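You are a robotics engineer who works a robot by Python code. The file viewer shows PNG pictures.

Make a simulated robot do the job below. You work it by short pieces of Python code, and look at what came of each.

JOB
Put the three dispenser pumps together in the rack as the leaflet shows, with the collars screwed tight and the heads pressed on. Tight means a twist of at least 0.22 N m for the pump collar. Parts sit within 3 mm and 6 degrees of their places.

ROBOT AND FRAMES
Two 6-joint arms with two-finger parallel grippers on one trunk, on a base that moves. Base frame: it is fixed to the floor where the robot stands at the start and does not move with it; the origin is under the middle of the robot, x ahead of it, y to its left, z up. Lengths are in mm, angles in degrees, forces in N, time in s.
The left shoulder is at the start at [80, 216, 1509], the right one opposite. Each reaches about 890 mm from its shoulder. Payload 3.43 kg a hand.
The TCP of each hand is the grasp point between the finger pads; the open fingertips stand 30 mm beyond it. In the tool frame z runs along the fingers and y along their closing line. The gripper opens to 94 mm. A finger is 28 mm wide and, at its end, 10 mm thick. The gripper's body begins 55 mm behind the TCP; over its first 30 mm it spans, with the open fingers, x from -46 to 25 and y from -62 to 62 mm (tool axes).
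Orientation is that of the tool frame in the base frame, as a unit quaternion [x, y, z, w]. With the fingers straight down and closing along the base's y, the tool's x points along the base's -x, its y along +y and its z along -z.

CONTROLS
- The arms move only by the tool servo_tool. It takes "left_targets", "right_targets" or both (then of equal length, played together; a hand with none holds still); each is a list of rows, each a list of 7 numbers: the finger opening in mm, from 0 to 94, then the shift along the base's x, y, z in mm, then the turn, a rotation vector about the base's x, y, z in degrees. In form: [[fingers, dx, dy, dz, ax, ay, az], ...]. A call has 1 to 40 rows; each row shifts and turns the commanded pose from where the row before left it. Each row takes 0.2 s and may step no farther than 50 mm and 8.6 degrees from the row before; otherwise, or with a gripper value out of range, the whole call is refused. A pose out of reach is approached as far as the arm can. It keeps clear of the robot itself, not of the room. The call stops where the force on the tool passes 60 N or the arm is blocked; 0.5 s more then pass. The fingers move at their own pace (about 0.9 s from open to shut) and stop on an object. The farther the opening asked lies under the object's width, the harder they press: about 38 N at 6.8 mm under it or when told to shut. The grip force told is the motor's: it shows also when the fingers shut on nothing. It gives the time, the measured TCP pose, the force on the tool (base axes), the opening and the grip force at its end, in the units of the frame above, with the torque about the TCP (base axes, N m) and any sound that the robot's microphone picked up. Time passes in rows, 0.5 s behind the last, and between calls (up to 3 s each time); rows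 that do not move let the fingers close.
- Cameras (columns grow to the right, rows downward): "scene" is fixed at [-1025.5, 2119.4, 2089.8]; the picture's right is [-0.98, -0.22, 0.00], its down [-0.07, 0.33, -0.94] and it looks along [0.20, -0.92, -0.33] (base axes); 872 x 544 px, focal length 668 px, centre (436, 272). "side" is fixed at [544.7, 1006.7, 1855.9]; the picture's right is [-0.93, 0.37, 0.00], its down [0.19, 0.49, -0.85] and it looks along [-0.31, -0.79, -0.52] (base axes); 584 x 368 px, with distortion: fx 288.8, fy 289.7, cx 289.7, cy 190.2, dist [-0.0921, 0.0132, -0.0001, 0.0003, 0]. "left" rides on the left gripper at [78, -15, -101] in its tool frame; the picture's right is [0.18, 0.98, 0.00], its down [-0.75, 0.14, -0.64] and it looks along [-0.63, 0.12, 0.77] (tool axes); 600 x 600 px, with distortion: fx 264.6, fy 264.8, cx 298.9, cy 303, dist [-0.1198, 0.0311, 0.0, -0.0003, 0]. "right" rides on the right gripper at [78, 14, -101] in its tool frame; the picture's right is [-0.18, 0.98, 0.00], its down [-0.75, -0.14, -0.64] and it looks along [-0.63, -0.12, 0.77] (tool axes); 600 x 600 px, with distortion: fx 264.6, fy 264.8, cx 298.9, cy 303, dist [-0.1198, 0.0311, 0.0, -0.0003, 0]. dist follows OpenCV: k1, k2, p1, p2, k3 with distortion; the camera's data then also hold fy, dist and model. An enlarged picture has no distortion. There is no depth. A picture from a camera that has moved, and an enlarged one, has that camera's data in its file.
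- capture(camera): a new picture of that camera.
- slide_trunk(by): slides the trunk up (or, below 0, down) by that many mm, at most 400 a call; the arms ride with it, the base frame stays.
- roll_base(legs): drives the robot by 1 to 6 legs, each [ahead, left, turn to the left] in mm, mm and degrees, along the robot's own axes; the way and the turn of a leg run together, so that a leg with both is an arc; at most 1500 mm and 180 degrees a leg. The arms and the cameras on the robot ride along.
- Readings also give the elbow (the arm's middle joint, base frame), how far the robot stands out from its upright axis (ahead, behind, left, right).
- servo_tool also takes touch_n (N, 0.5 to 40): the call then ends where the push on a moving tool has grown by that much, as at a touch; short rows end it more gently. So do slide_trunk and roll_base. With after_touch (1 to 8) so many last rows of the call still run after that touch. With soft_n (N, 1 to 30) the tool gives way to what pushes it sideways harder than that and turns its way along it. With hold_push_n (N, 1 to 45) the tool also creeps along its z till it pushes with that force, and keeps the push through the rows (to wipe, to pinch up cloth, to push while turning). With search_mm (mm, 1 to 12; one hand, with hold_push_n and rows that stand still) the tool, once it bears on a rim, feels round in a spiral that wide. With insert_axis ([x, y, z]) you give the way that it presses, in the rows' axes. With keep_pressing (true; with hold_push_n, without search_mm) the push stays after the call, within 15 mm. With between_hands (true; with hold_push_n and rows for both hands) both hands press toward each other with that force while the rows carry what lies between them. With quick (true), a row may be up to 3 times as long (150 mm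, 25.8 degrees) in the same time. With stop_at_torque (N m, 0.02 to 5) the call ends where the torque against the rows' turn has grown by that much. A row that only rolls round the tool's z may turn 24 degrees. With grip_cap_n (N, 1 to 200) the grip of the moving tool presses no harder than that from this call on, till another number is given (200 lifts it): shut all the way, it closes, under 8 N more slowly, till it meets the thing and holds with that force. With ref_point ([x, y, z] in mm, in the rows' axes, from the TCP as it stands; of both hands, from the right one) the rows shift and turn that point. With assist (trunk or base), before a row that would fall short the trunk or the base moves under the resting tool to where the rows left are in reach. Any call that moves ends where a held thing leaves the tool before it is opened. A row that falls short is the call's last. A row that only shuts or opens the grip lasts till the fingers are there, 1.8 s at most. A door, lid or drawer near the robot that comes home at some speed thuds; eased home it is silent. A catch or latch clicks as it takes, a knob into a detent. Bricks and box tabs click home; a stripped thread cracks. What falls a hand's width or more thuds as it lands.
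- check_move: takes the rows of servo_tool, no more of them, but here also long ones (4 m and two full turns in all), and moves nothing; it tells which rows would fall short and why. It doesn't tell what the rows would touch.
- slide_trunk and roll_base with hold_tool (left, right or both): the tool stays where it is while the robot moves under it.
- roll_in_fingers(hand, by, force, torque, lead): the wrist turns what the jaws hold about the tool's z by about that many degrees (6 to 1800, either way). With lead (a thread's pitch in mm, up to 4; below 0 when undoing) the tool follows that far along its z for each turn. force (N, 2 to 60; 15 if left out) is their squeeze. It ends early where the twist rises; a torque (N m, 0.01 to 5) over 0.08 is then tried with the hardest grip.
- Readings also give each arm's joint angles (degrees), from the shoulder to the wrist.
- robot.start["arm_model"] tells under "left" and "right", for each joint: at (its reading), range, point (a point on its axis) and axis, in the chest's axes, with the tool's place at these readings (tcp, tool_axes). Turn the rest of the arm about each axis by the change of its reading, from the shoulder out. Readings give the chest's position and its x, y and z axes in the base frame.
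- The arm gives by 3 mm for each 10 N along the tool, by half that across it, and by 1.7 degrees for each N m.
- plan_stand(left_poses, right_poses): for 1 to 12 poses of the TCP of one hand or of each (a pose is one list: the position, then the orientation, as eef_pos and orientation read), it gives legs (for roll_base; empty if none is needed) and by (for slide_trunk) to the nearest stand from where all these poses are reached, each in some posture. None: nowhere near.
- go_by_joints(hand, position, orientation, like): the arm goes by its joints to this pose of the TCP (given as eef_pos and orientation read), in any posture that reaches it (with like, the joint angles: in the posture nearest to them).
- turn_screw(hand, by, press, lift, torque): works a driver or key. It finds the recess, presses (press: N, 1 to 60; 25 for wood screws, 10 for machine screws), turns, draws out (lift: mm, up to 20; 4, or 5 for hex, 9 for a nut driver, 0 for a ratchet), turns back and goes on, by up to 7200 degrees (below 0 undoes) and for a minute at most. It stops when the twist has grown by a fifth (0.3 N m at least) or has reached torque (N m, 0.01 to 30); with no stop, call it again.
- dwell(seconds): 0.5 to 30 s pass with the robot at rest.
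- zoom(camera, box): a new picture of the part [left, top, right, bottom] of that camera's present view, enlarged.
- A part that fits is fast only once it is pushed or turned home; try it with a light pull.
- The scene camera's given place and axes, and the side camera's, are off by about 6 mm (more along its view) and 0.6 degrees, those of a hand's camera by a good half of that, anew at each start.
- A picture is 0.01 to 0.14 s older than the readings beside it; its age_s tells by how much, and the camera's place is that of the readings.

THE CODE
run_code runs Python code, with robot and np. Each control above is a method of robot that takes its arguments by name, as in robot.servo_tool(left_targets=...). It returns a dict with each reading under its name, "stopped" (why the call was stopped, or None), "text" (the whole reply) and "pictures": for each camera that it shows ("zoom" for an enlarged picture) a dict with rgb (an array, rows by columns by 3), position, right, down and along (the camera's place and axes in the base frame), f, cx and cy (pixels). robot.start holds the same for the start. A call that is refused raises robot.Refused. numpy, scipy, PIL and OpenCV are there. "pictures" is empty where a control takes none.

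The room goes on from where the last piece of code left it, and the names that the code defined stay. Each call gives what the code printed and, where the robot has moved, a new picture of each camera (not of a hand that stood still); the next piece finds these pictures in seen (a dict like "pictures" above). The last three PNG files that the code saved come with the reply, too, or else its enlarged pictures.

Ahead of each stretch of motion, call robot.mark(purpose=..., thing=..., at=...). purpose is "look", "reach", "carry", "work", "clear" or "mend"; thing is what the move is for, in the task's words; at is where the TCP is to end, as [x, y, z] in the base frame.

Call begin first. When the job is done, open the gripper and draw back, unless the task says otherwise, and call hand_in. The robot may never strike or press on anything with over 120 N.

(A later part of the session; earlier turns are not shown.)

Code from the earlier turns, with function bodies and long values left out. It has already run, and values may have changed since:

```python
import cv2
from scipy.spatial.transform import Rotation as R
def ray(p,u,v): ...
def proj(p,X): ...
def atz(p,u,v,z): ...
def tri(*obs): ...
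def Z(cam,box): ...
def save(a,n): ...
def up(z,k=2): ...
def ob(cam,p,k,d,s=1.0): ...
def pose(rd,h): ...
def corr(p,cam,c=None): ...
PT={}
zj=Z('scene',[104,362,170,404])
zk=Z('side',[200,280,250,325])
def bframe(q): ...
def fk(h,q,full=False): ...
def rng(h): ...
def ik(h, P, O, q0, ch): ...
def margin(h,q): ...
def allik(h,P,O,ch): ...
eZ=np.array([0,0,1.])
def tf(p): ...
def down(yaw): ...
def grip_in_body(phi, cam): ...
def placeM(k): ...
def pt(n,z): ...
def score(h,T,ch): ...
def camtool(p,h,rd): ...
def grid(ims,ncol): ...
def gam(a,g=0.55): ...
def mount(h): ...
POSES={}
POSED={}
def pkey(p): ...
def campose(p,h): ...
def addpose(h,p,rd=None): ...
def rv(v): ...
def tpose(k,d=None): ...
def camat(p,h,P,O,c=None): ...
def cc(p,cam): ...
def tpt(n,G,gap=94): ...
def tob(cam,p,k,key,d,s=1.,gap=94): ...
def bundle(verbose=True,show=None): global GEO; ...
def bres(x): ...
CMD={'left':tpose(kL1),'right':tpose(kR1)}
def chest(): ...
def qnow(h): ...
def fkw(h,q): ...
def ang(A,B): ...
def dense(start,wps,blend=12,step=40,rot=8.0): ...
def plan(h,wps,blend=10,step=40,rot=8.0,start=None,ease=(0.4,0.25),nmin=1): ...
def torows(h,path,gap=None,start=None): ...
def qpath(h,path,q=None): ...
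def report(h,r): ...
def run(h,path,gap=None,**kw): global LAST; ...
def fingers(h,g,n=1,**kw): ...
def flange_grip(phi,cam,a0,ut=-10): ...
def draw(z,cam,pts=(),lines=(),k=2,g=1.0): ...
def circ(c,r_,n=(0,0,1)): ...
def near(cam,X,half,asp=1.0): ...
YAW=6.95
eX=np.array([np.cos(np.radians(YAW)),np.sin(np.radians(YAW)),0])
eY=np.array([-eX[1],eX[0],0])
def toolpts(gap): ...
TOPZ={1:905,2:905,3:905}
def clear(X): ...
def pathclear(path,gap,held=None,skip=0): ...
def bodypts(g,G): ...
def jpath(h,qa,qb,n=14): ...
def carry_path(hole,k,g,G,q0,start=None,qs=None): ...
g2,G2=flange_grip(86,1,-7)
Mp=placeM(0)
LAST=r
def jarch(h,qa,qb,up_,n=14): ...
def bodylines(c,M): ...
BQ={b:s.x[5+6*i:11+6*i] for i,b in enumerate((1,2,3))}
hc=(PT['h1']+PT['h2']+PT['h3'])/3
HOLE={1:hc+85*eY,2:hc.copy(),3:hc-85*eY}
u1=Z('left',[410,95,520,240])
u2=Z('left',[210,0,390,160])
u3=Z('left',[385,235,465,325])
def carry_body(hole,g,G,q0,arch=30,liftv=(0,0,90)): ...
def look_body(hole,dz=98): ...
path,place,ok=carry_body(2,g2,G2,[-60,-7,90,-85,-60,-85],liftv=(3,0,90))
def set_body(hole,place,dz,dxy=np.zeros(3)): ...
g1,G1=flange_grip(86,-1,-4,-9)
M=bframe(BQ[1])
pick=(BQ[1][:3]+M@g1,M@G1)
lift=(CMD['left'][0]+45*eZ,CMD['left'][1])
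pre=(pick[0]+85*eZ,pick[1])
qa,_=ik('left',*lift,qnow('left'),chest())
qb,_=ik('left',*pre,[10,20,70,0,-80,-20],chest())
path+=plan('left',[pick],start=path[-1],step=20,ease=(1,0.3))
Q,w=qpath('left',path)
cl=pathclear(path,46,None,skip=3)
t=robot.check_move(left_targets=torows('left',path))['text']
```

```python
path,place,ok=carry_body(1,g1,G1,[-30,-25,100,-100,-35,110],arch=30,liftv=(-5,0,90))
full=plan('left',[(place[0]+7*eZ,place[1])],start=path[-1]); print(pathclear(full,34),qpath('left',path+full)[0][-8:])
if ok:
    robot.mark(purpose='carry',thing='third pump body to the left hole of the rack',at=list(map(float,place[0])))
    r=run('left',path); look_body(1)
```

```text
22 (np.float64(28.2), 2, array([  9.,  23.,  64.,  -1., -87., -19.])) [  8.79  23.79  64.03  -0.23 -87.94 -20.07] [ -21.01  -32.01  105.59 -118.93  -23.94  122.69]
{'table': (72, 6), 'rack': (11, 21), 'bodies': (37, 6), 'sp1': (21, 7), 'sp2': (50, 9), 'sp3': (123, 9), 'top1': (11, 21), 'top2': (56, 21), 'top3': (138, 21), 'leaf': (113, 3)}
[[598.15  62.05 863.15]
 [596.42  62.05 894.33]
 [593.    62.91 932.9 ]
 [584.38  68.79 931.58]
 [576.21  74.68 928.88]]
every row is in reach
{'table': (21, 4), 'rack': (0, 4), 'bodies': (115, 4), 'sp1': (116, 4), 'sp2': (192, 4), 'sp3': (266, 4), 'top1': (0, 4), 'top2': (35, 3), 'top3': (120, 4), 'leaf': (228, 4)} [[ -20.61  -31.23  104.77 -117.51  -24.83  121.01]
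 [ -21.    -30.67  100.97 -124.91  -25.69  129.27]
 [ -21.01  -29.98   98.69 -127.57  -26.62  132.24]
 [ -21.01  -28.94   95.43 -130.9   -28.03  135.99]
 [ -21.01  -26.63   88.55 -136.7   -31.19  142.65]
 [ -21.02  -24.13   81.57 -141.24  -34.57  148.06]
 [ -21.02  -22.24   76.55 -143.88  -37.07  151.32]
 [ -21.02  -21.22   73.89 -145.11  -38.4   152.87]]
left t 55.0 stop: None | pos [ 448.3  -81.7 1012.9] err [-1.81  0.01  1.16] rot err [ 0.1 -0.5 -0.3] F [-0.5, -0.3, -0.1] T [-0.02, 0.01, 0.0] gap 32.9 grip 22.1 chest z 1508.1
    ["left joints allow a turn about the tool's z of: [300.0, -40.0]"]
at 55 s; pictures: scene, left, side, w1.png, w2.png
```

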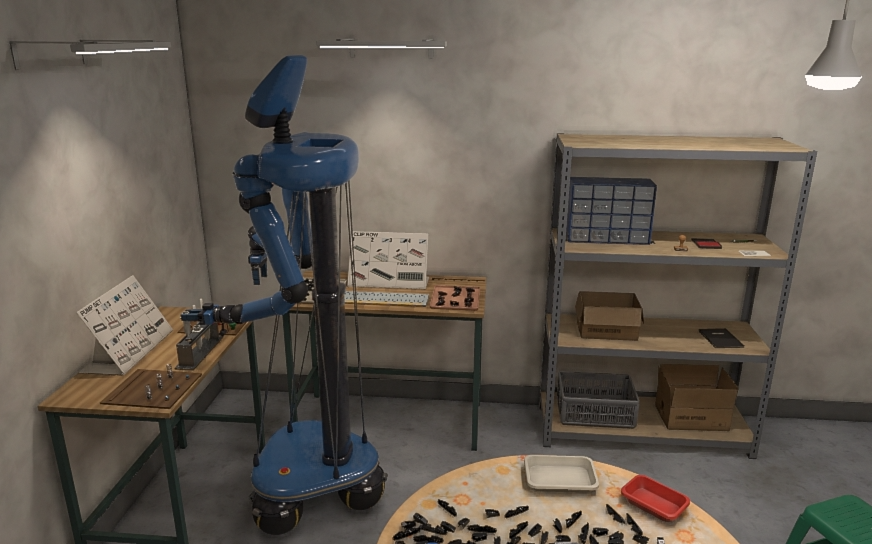

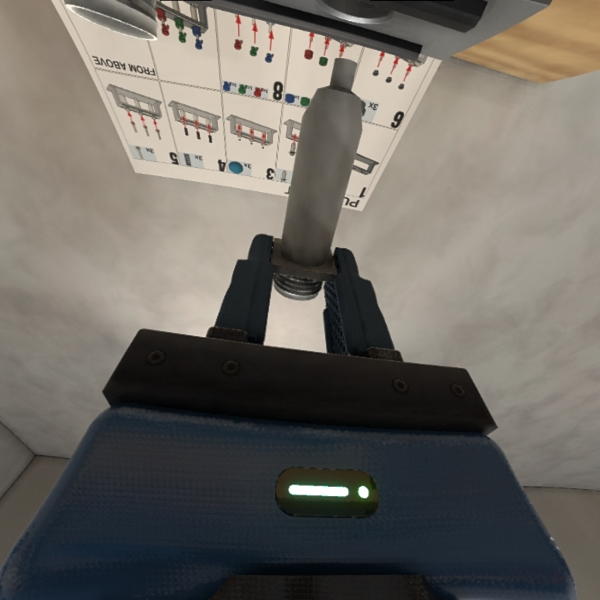

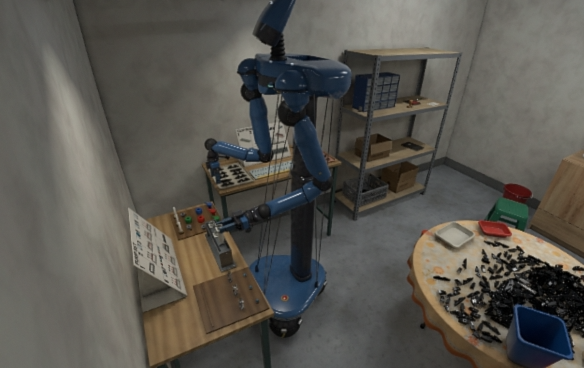

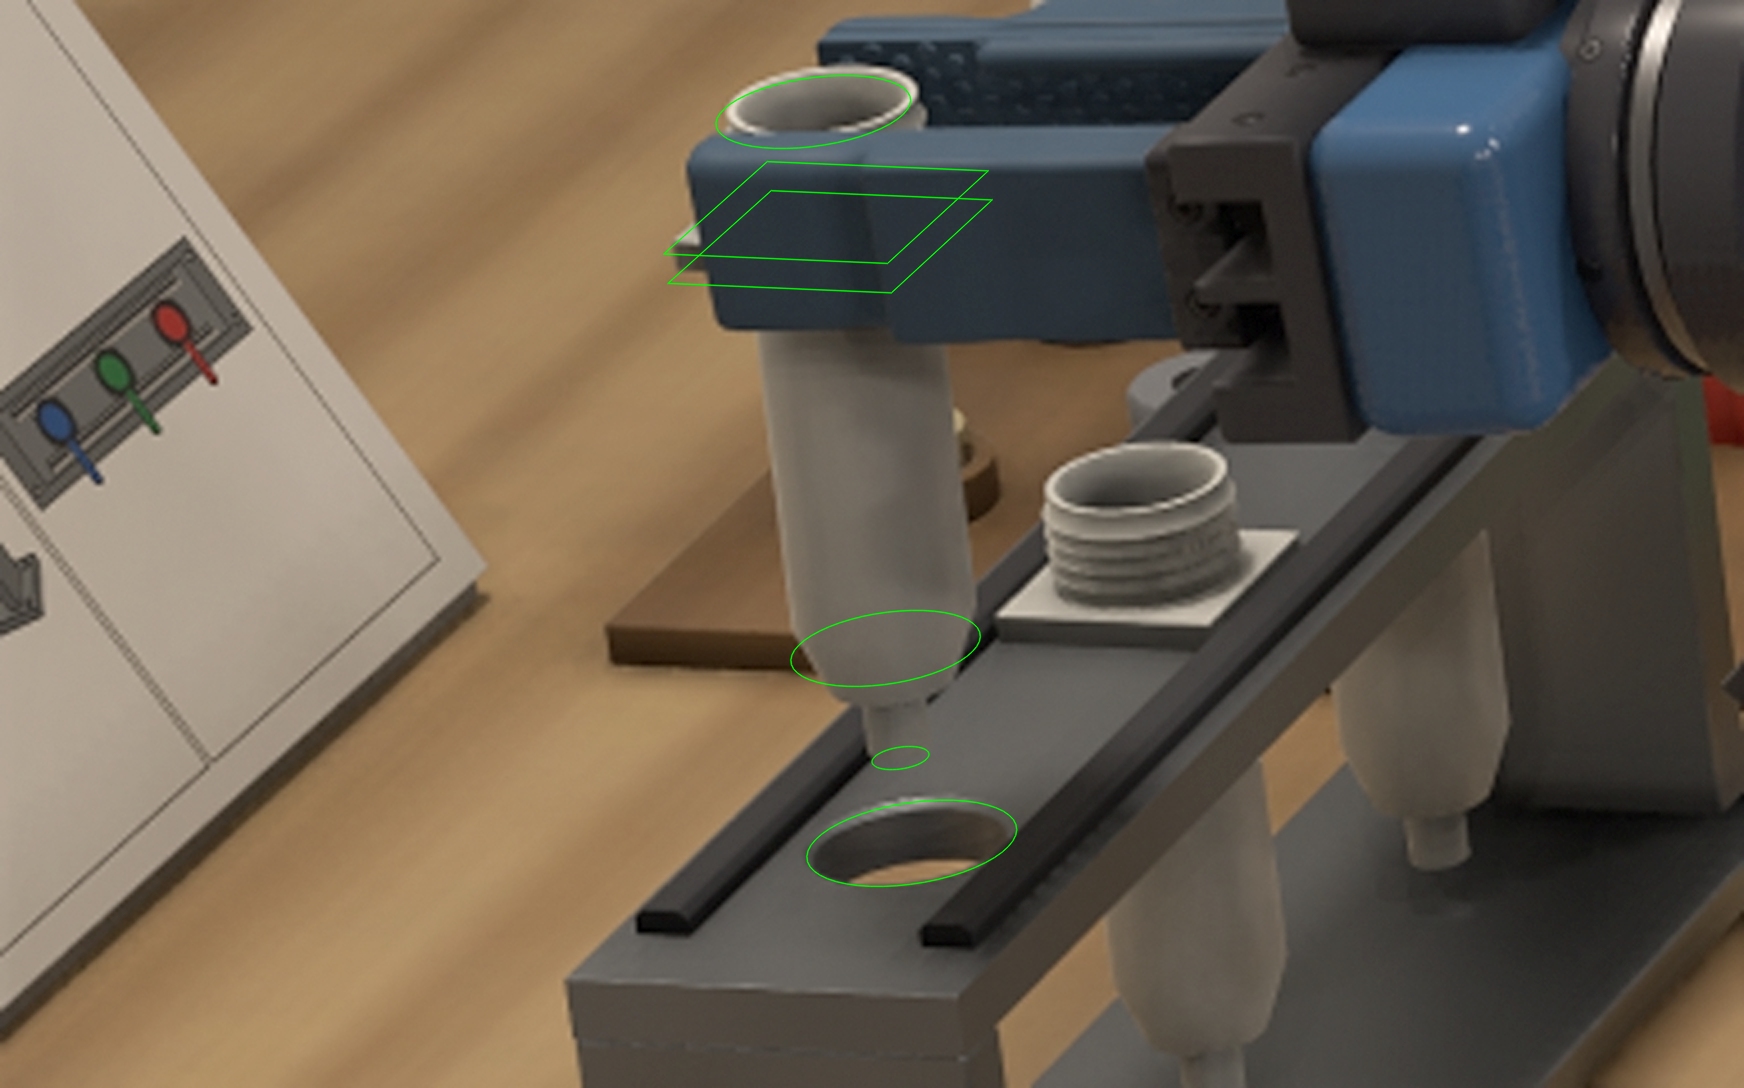

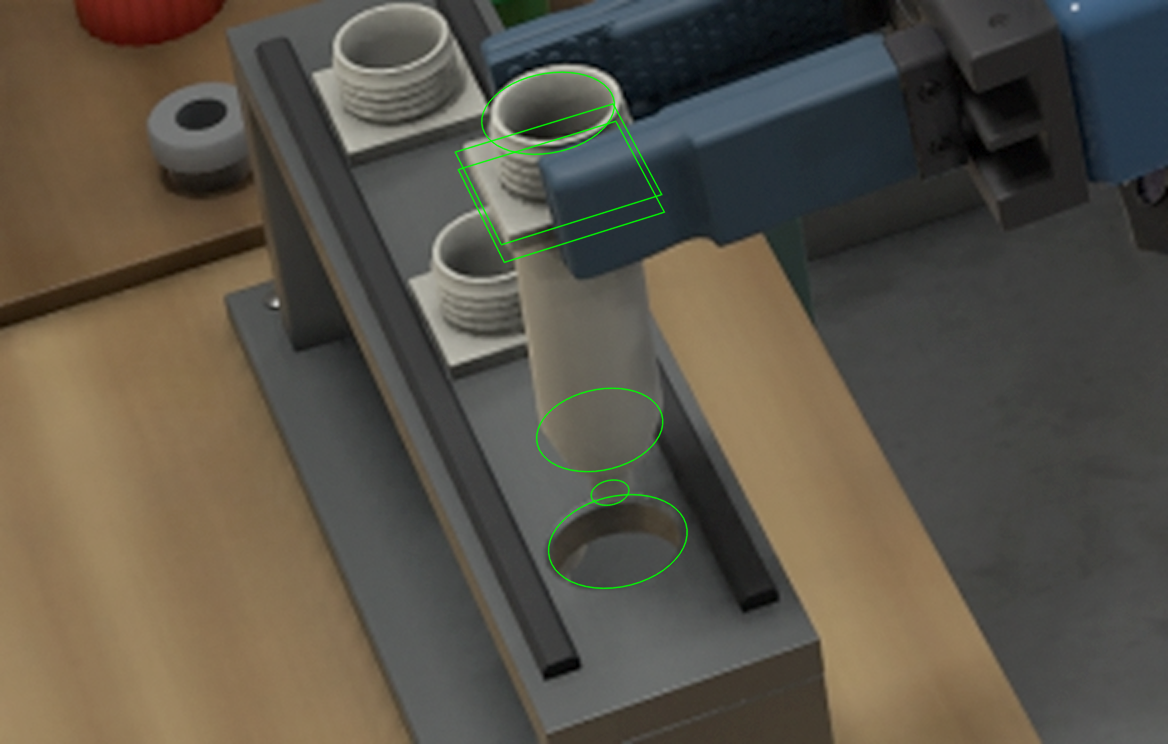

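```python
set_body(1,(place[0],rv(0.7*eY+[0,0,0.2])@place[1]),7,1.0*eX)
save(up(near('scene',HOLE[1]+[0,0,0],36)),'w1.png')
```

```text
left t 59.3 stop: None | pos [451.1 -81.6 921.6] err [-0.   -0.01  0.86] rot err [-0.02 -0.15  0.16] F [-0.6, -0.3, 0.5] T [0.01, 0.01, -0.01] gap 32.9 grip 22.0 chest z 1508.1
    ["left joints allow a turn about the tool's z of: [320.0, -20.0]"]
left t 60.0 stop: None | pos [451.3 -81.6 921.3] err [ 0.2  -0.01  0.56] rot err [-0.02 -0.15  0.16] F [-0.6, 0.2, 0.2] T [0.0, 0.02, -0.02] gap 40.0 grip 0.1 chest z 1508.1
    ["left joints allow a turn about the tool's z of: [320.0, -20.0]"]
at 60 s; pictures: scene, left, side, w.png, w1.png
```

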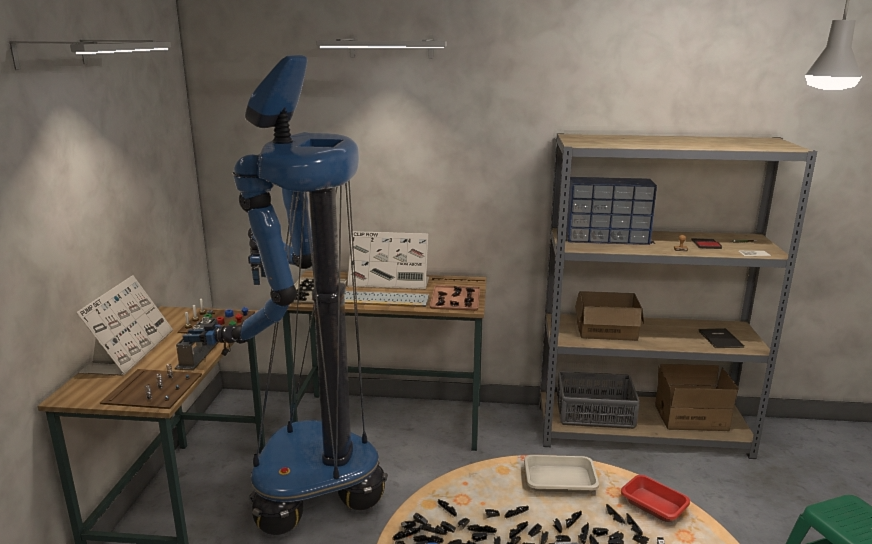

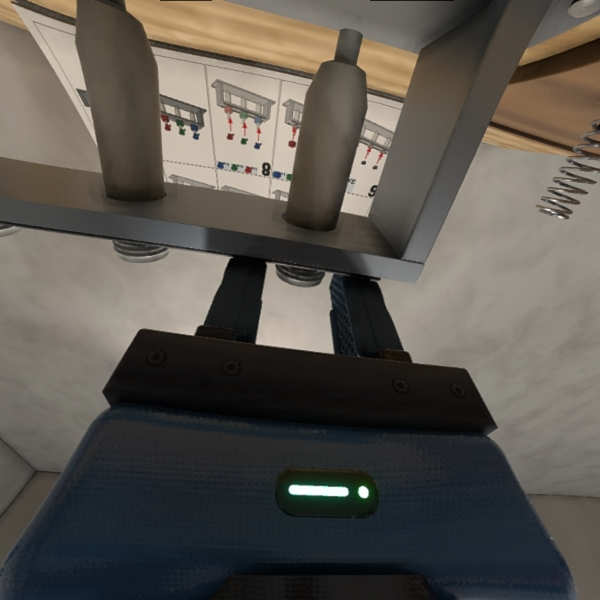

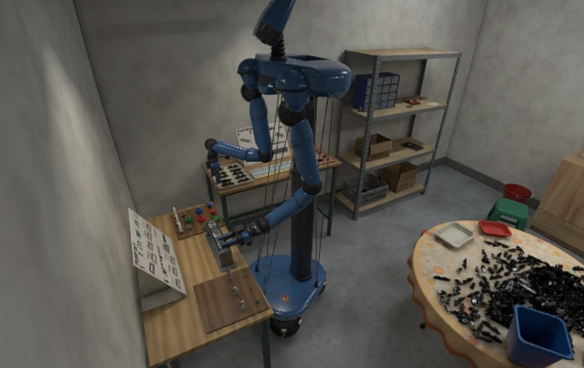

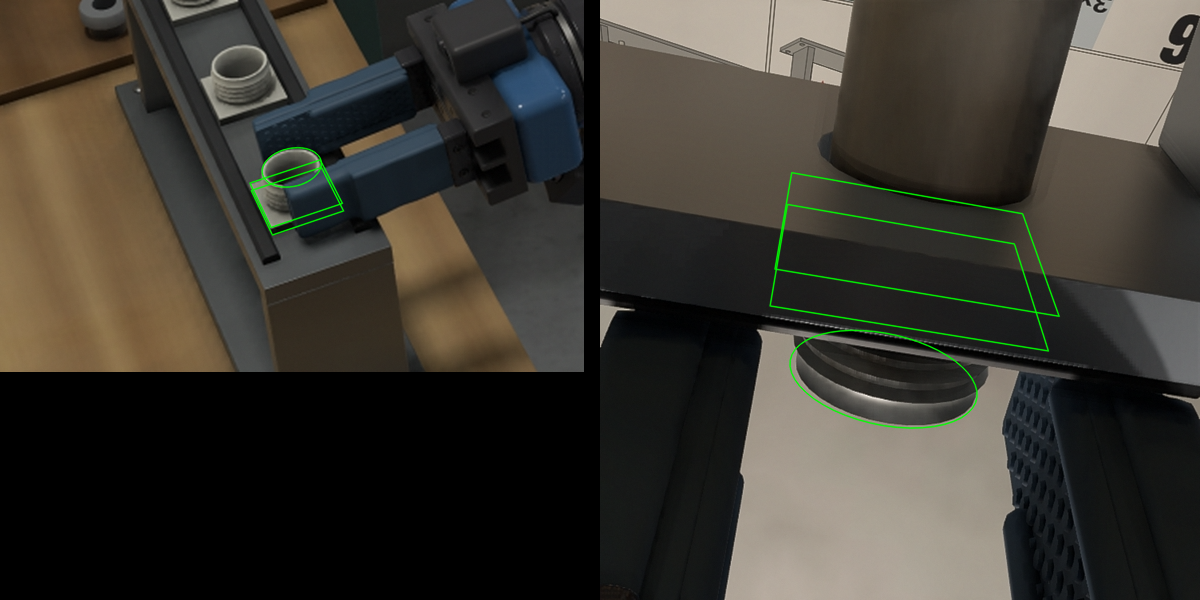

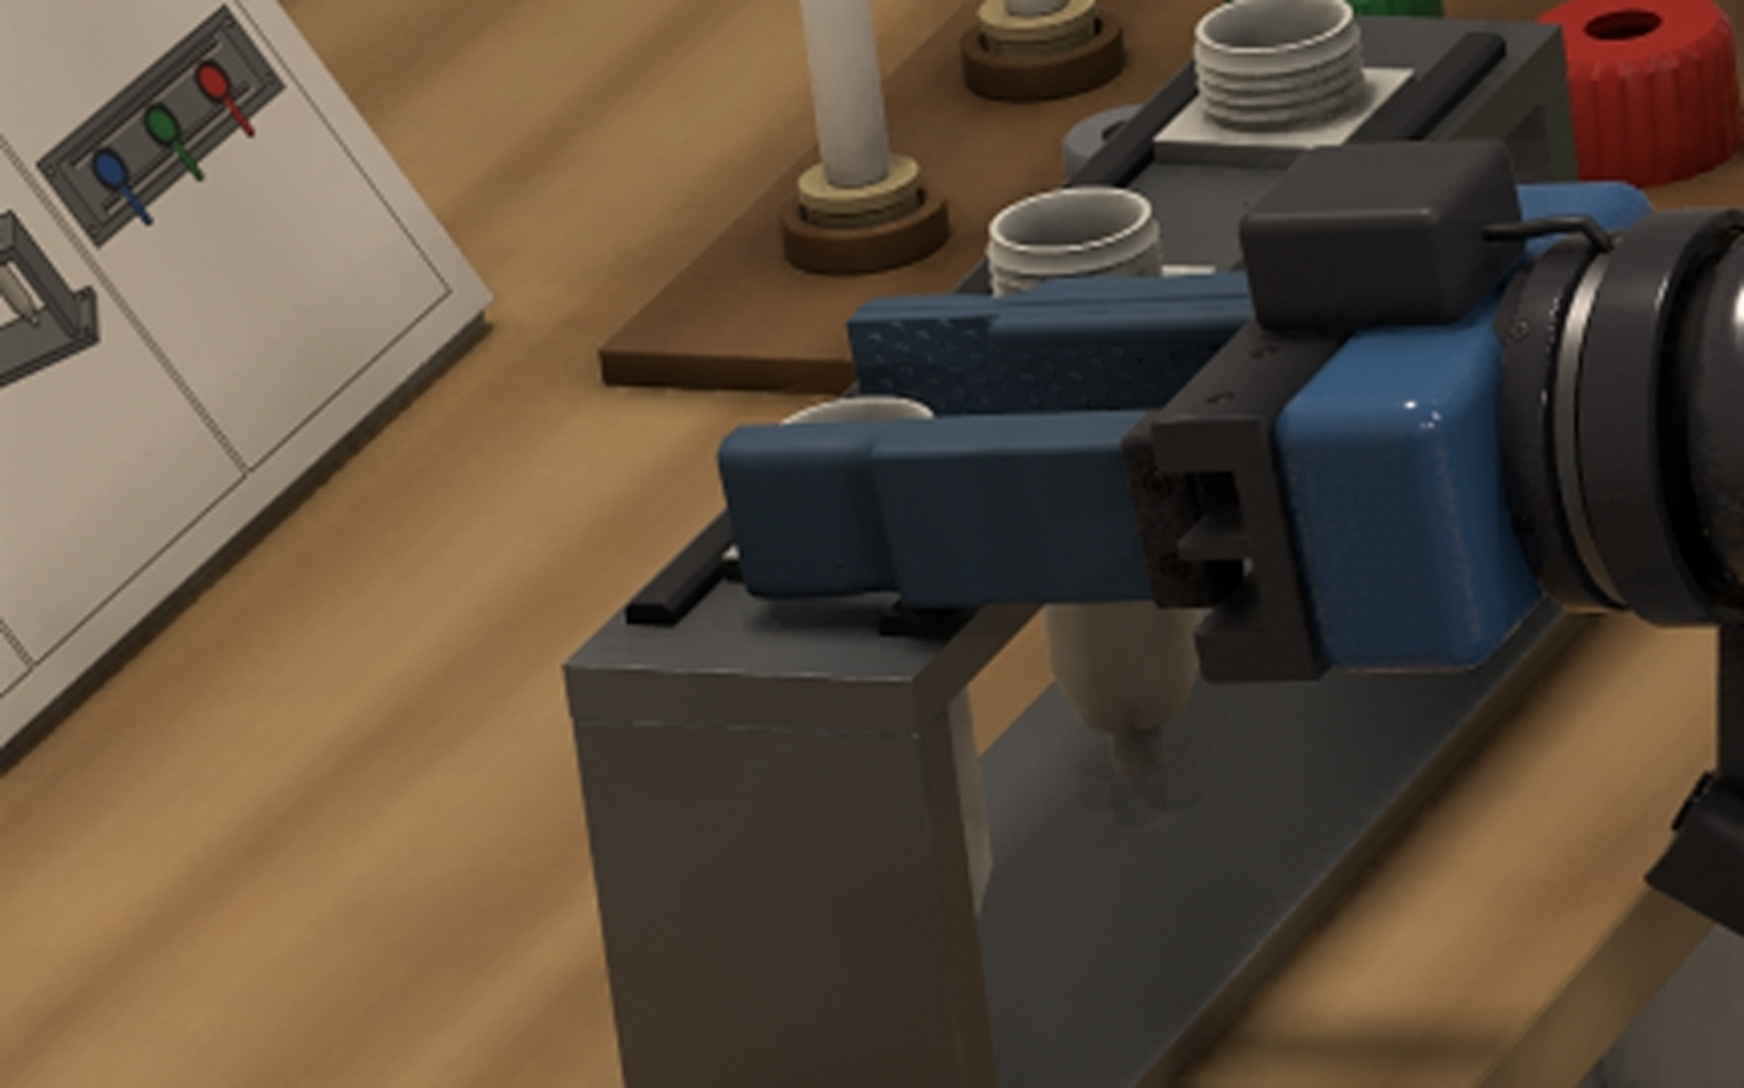

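```python
TOPZ[1]=923
ob('left',u1,1,dict(ball2=(216,142),ball3=(382,498)),1); ob('left',u2,1,dict(sp1t=(183,377)),2); ob('left',u3,1,dict(sp3t=(336,452)),2.5)
ob('scene',zj,2,dict(ball3=(1648,923)),1); ob('side',zk,2,dict(ball2=(1001,116),ball3=(1103,331)),0.7)
bundle(show=['ball1','ball2','ball3','sp1t','sp2t','sp3t'])
q=cc(zj,'scene'); d=np.linalg.norm(PT['ball3']-q['position']); print('ball dia',88/2*d/q['f']*0.9,88/2*((PT['ball3']-q['position'])@q['along'])/q['f'])
_clear=clear
def clear(X):
    o=_clear(X); o.pop('bodies'); return o
D=down(YAW)
pick=(np.r_[PT['ball1'][:2],842.3],D)
lift=(CMD['left'][0]+50*eZ,CMD['left'][1]); pre=(pick[0]+100*eZ,D)
qa,_=ik('left',*lift,qnow('left'),chest()); qb,_=ik('left',*pre,[10,0,90,0,-90,-10],chest())
path=plan('left',[lift]+jarch('left',qa,qb,30)+[pre,(pick[0]+35*eZ,D)],blend=10,ease=(0.4,0.5))
path+=plan('left',[pick],start=path[-1],step=18,ease=(1,0.3))
Q,w=qpath('left',path); print(len(path),w,Q[-1]); cl=pathclear(path[:-3],40,None,skip=2); print(cl)
t=robot.check_move(left_targets=torows('left',path))['text']; print(t)
if t.startswith('every') and min(v[0] for k_,v in cl.items())>8:
    robot.mark(purpose='reach',thing='first ball',at=list(map(float,pick[0])))
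    r=run('left',path,[40]*4+[24]*(len(path)-4))
    w3=near('left',PT['ball1'],55); w1=near('scene',PT['ball1']+[0,0,10],24)
    save(grid([draw(w3,'left',[PT['ball1']],k=1),draw(w1,'scene',[PT['ball1']],k=1)],2),'w.png')
```

```text
{'scene': array([-0.42,  0.31, -0.13,  3.84, -1.56,  0.27]), 'side': array([-0.28, -0.16, -0.21, -5.  ,  0.2 ,  6.14]), 'left': array([ 0.3 , -0.04, -0.14, -0.66,  0.51, -0.11]), 'right': array([-0.05,  0.2 ,  0.15, -0.29, -0.41,  0.65])} 
GEO [ 13.7   29.9    0.75  24.26  21.58  39.38 -64.16   7.49  15.85 -48.62] 
poses [array([0., 0., 0., 0., 0., 0.]), array([-0.03,  0.02,  0.02, -0.05, -0.46,  0.13]), array([0., 0., 0., 0., 0., 0.]), array([-0.06,  0.  ,  0.06, -0.08, -0.26, -0.13]), array([ 0.01,  0.03,  0.01,  0.3 ,  0.25, -0.13]), array([ 0.01,  0.  ,  0.03, -0.04,  0.23,  0.05])]
ball1 [403.5  62.5 816.4] [0.7 0.9 0.6] | ball2 [395.8 141.8 816.4] [0.4 0.4 0.6] | ball3 [388.5 221.2 816.4] [0.4 0.4 0.5] | sp1t [472.3  68.6 861.6] [0.4 0.3 0.6] | sp2t [464.8 148.4 861.5] [0.4 0.5 0.6] | sp3t [457.7 227.5 861.4] [0.3 0.3 0.5] | 
rms 0.4805233093434034 [(('scene', ('pad', 1, -1)), array([3.1, 0.4]))]
ball dia 12.298880355780787 12.488784910836362
28 (np.float64(19.1), 21, array([ 18.,  -6., 102.,  -0., -96., -18.])) [ 18.47  -3.84  82.85   0.   -79.01 -18.63]
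{'table': (28, 24), 'rack': (37, 5), 'sp1': (47, 24), 'sp2': (58, 24), 'sp3': (112, 14), 'top1': (49, 2), 'top2': (71, 2), 'top3': (138, 2), 'leaf': (225, 24)}
every row is in reach
left t 66.0 stop: None | pos [402.7  62.9 844. ] err [-0.79  0.42  1.7 ] rot err [ 0.14 -0.34 -0.18] F [0.1, 0.6, -0.5] T [-0.02, 0.02, 0.01] gap 23.8 grip 0.0 chest z 1508.1
    ["left joints allow a turn about the tool's z of: [150.0, -190.0]"]
at 66 s; pictures: scene, left, side, w.png
```

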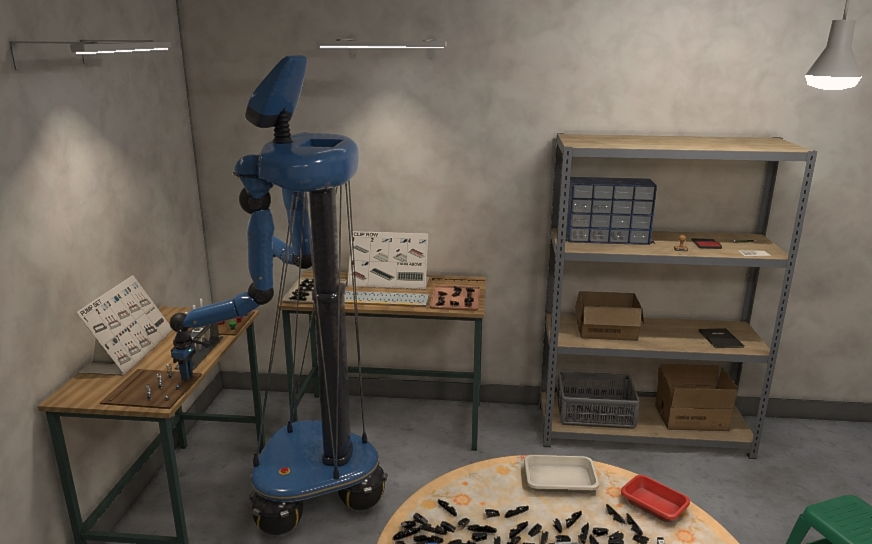

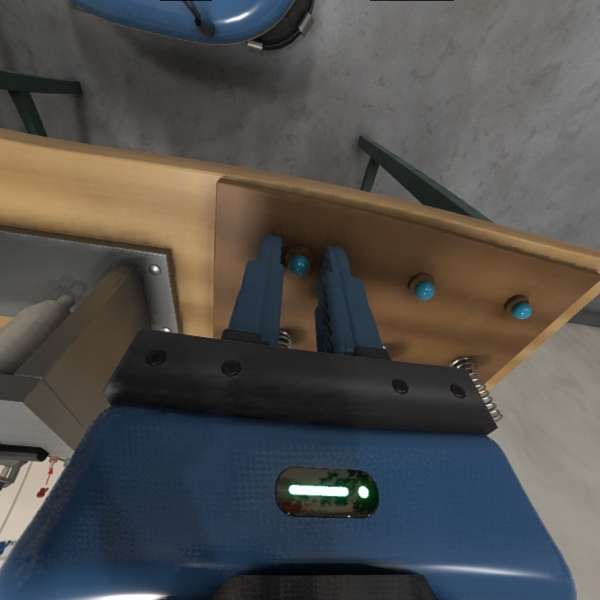

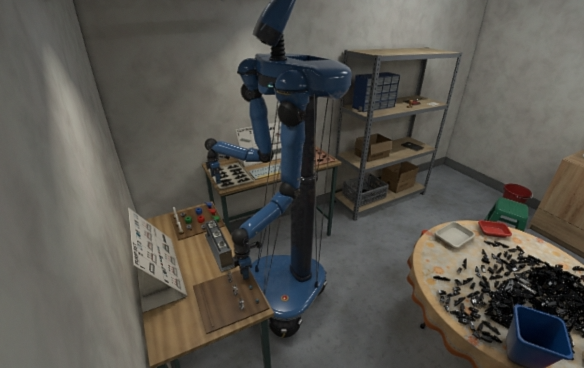

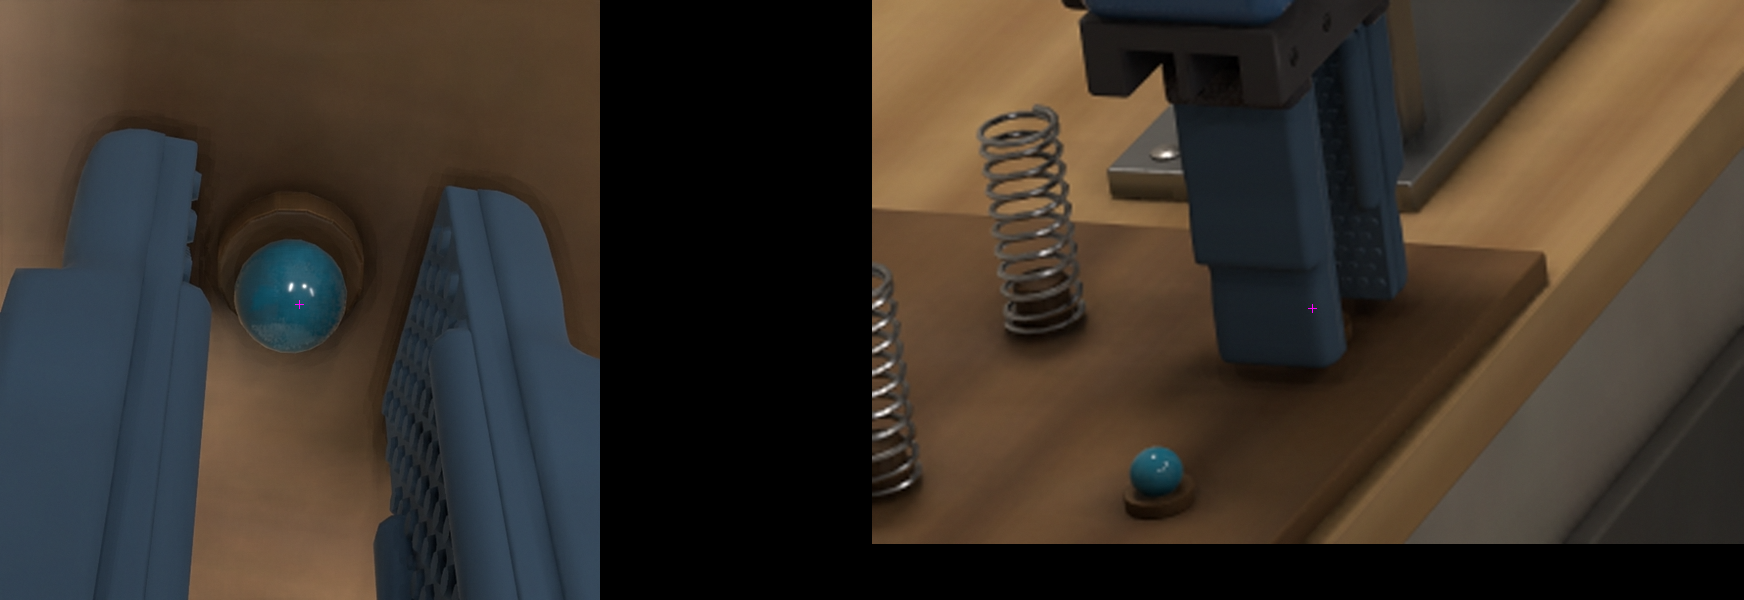

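```python
def tcam(z,h): return camat(z,h,np.zeros(3),np.eye(3))
def ball_in_tool(z,h):
    a=z['rgb'].astype(int); m=((a[...,2]-a[...,0]>35)&(a[...,1]-a[...,0]>28)&(a[...,1]>0.8*a[...,2])).astype(np.uint8)
    m=cv2.morphologyEx(m,cv2.MORPH_OPEN,np.ones((5,5)))
    cs,_=cv2.findContours(m,cv2.RETR_EXTERNAL,cv2.CHAIN_APPROX_NONE)
    c=max(cs,key=cv2.contourArea); (u,v),rad=cv2.minEnclosingCircle(c)
    q=tcam(z,h); o,d=ray(q,u+.5,v+.5); return o+d*(0-o[0])/d[0],o+d*6*q['f']/rad,rad
print(ball_in_tool(w3,'left'),campose(w3,'left')[0])
CMD['left']=(CMD['left'][0]+np.array([-0.3,0.3,0.9]),CMD['left'][1])
r=run('left',[(pick[0]+[-0.3,-0.3,0],D)]*2,[24,8.5])
w3=near('left',PT['ball1'],55); print(ball_in_tool(w3,'left'))
```

```text
(array([ 0.  , -0.39, 27.12]), array([-10.13,   1.54,  43.93]), 49.67690658569336) [402.63  62.   842.63]
left t 66.8 stop: None | pos [403.   62.5 844. ] err [-0.19  0.32  1.7 ] rot err [ 0.14 -0.34 -0.18] F [0.7, -0.5, 0.6] T [-0.01, -0.01, 0.01] gap 10.5 grip 10.2 chest z 1508.1
    ["left joints allow a turn about the tool's z of: [150.0, -190.0]"]
(array([ 0.  ,  0.25, 28.6 ]), array([-23.99,   5.02,  68.86]), 42.536319732666016)
at 67 s; pictures: scene, left, side, 191_zoom.png
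```

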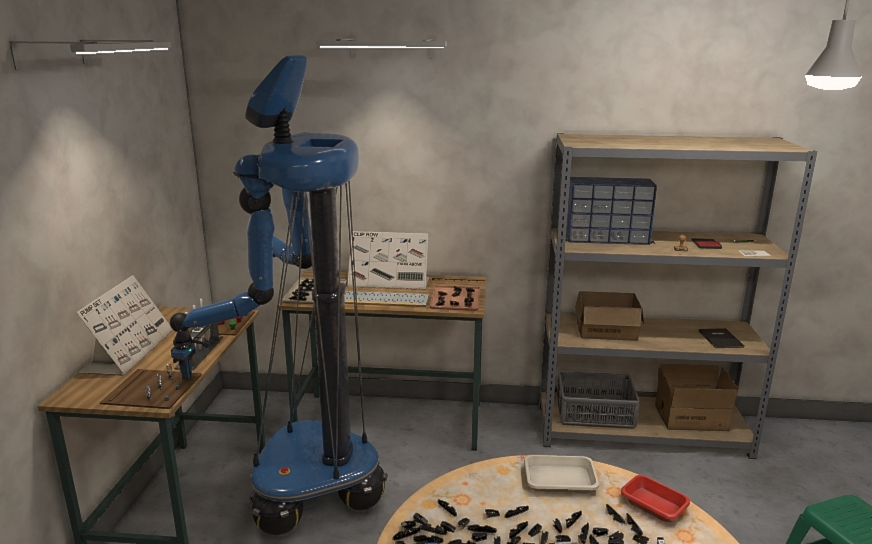

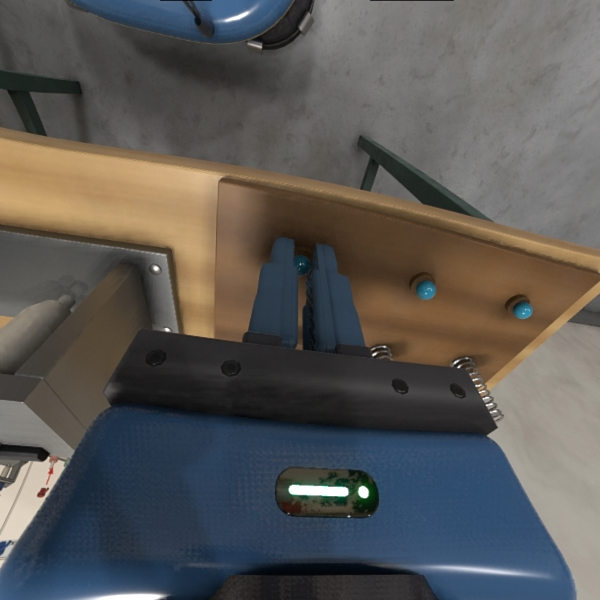

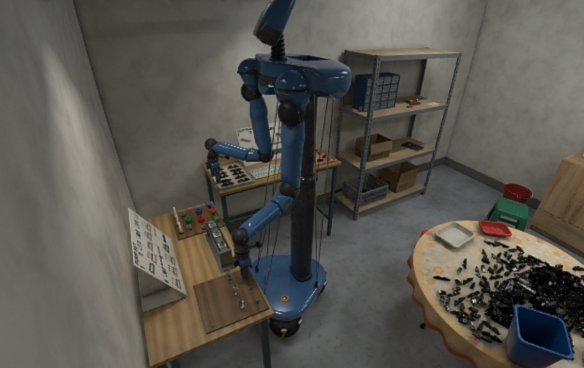

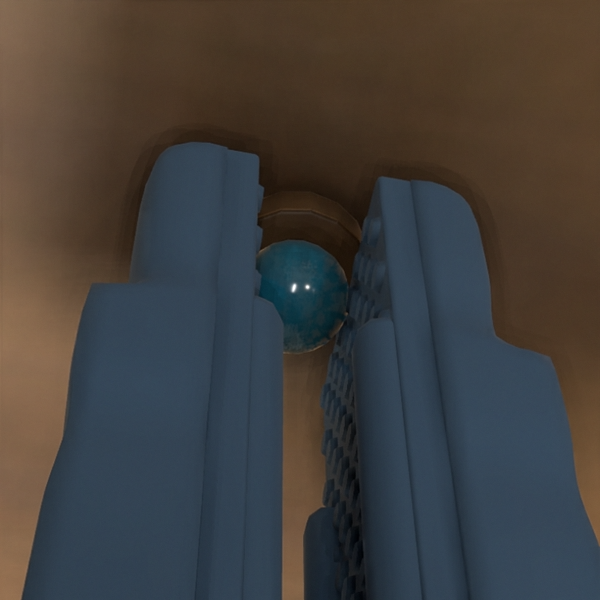

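```python
def fly(h,tgt,up0,up1,mid=(),blend=12,fine=20,check=True,gap=None,held=None):
    # straight up, over, and straight down on tgt
    P0,O0=CMD[h]
    wps=[(np.r_[P0[:2],up0],O0)]+list(mid)+[(np.r_[tgt[0][:2],up1],tgt[1]),tgt]
    path=plan(h,wps,blend=blend,ease=(0.35,0.2))
    Q,w=qpath(h,path); t=robot.check_move(**{h+'_targets':torows(h,path)})['text']
    print(len(path),'rows; margin',w[0],t)
    if not t.startswith('every'): raise RuntimeError(t)
    return path
tgt=(np.r_[HOLE[3][:2],955.5],D)
path=fly('left',tgt,975,985); print(pathclear(path[:-3],12,[[0,0,33]],skip=2))
robot.mark(purpose='carry',thing='first ball to the right body',at=list(map(float,tgt[0])))
r=run('left',path)
w3=near('left',HOLE[3]+[0,0,22],55); w1=near('scene',HOLE[3]+[0,0,25],24)
save(grid([w3['rgb'],w1['rgb']],2),'w.png')
```

```text
15 rows; margin 11.0 every row is in reach
{'table': (82, 2), 'rack': (41, 6), 'sp1': (55, 2), 'sp2': (78, 2), 'sp3': (145, 2), 'top1': (26, 7), 'top2': (26, 9), 'top3': (29, 11), 'leaf': (254, 11)}
left t 70.3 stop: None | pos [ 492.5 -248.7  957.3] err [ 0.08 -0.89  1.8 ] rot err [ 0.14 -0.34 -0.18] F [-0.2, -0.4, 0.3] T [-0.01, 0.04, -0.01] gap 10.5 grip 10.9 chest z 1508.1
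    ["left joints allow a turn about the tool's z of: [200.0, -140.0]"]
at 70 s; pictures: scene, left, side, w.png
```

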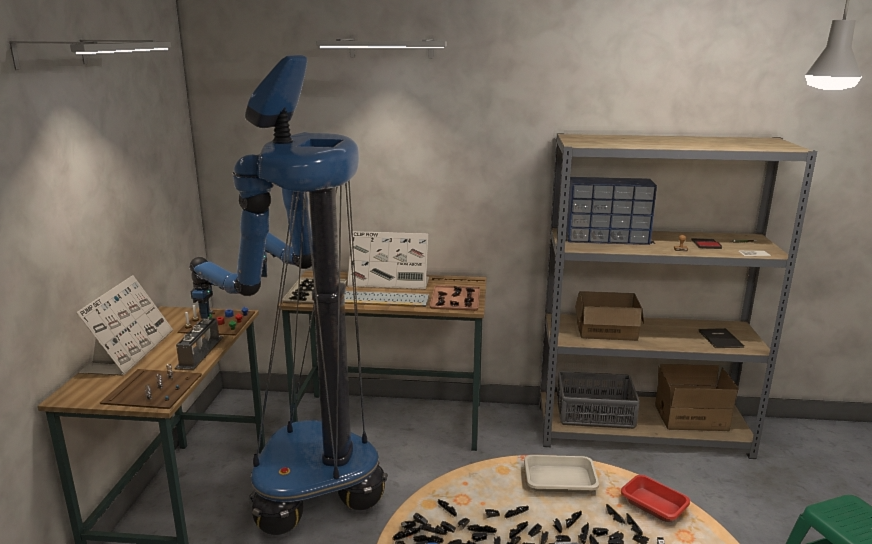

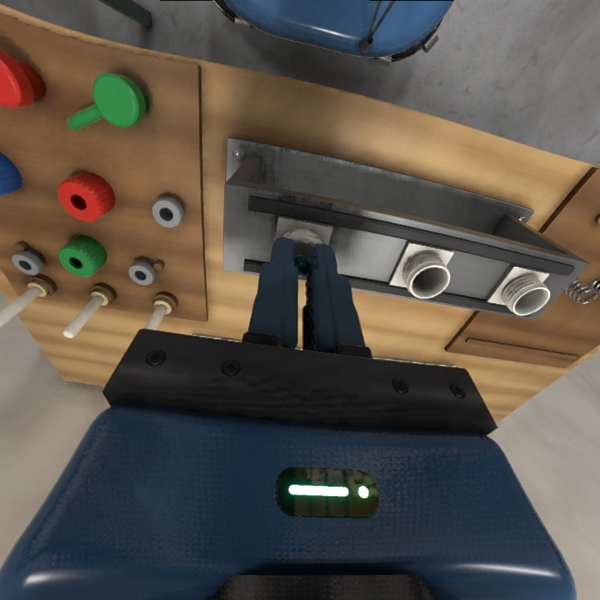

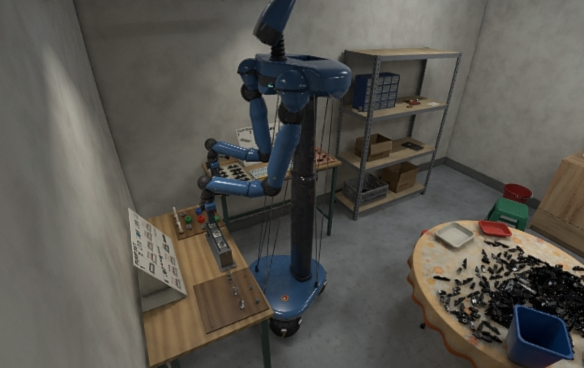

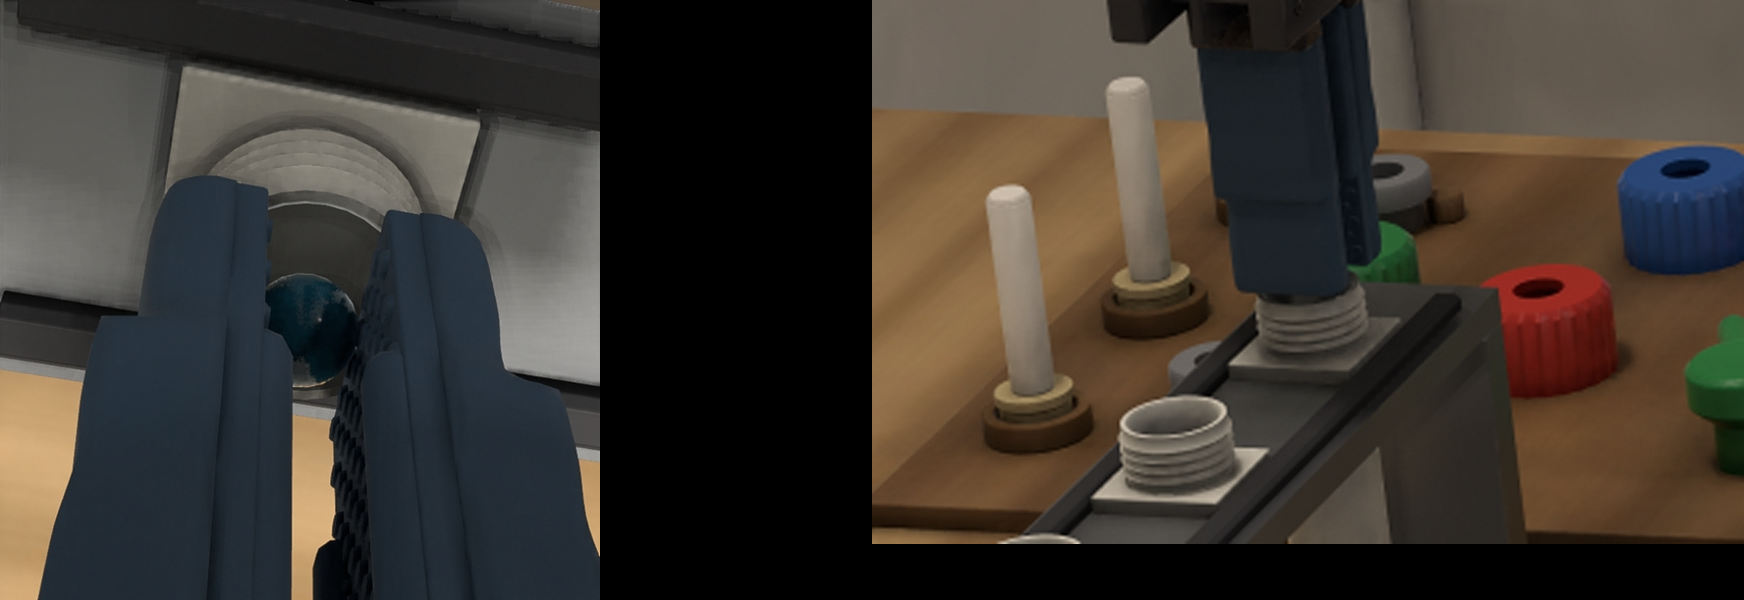

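```python
print(r['pictures'].keys(), campose(w3,'left')[0]-CMD['left'][0])
def sync(h,gain=0.6,rg=0.3):
    p=robot.capture(camera=h)['pictures'][h]; k=addpose(h,p,LAST); _,P,O=POSES.pop(k); POSED.pop(k)
    e=P-CMD[h][0]; er=np.degrees(R.from_matrix(O@CMD[h][1].T).as_rotvec())
    print('   sync',e,er); CMD[h]=(CMD[h][0]+gain*e,rv(rg*er)@CMD[h][1]); return p
robot.mark(purpose='clear',thing='first ball',at=list(map(float,CMD['left'][0])))
r=fingers('left',24); p=sync('left',0.8)
kL6=addpose('left',p,LAST)
w3=near('left',HOLE[3]+[0,0,22],55); n1=Z('left',[385,225,565,335]); n2=Z('left',[0,60,200,345])
def to_ball(n,hole_from):
    pick=(np.r_[PT[n][:2],842.3],D)
    path=fly('left',pick,CMD['left'][0][2]+12,935,mid=[(np.r_[(hc+165*eY-25*eX)[:2],968],D)])
    print(pathclear(path[:-3],24,skip=1))
    robot.mark(purpose='reach',thing='next ball',at=list(map(float,pick[0])))
    r=run('left',path,24); sync('left')
    w=near('left',PT[n],55); print(ball_in_tool(w,'left')[0]); return w
w4=to_ball('ball2',3)
save(grid([w3['rgb'],w4['rgb'],n2['rgb']],3),'w.png'); save(draw(n1,'left',[],[circ(HOLE[i]+[0,0,20.8],13.3) for i in(1,2)]),'w1.png')
```

```text
dict_keys([]) [-0.43  0.27  0.41]
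left t 70.8 stop: None | pos [ 493.2 -249.5  955.3] err [ 0.78 -1.69 -0.2 ] rot err [ 0.14 -0.34 -0.18] F [-0.4, -0.4, -0.3] T [-0.01, 0.01, 0.03] gap 24.0 grip 0.0 chest z 1508.1
    ["left joints allow a turn about the tool's z of: [200.0, -140.0]", 'heard: thud']
   sync [ 0.31 -1.13  0.59] [ 0.16 -0.25 -0.09]
16 rows; margin 13.2 every row is in reach
{'table': (51, 12), 'rack': (33, 6), 'sp1': (66, 9), 'sp2': (46, 12), 'sp3': (67, 12), 'top1': (15, 5), 'top2': (15, 3), 'top3': (15, 1), 'leaf': (244, 1)}
left t 74.8 stop: None | pos [396.  141.8 841.4] err [ 0.19 -0.01 -0.9 ] rot err [ 0.14 -0.34 -0.18] F [-1.1, -1.1, -0.1] T [0.02, -0.03, 0.03] gap 24.0 grip 0.1 chest z 1508.1
    ["left joints allow a turn about the tool's z of: [140.0, -200.0]"]
   sync [ 0.32  0.51 -0.29] [ 0.11 -0.32 -0.12]
[ 0.   -0.26 28.13]
at 75 s; pictures: scene, left, side, w.png, w1.png
```

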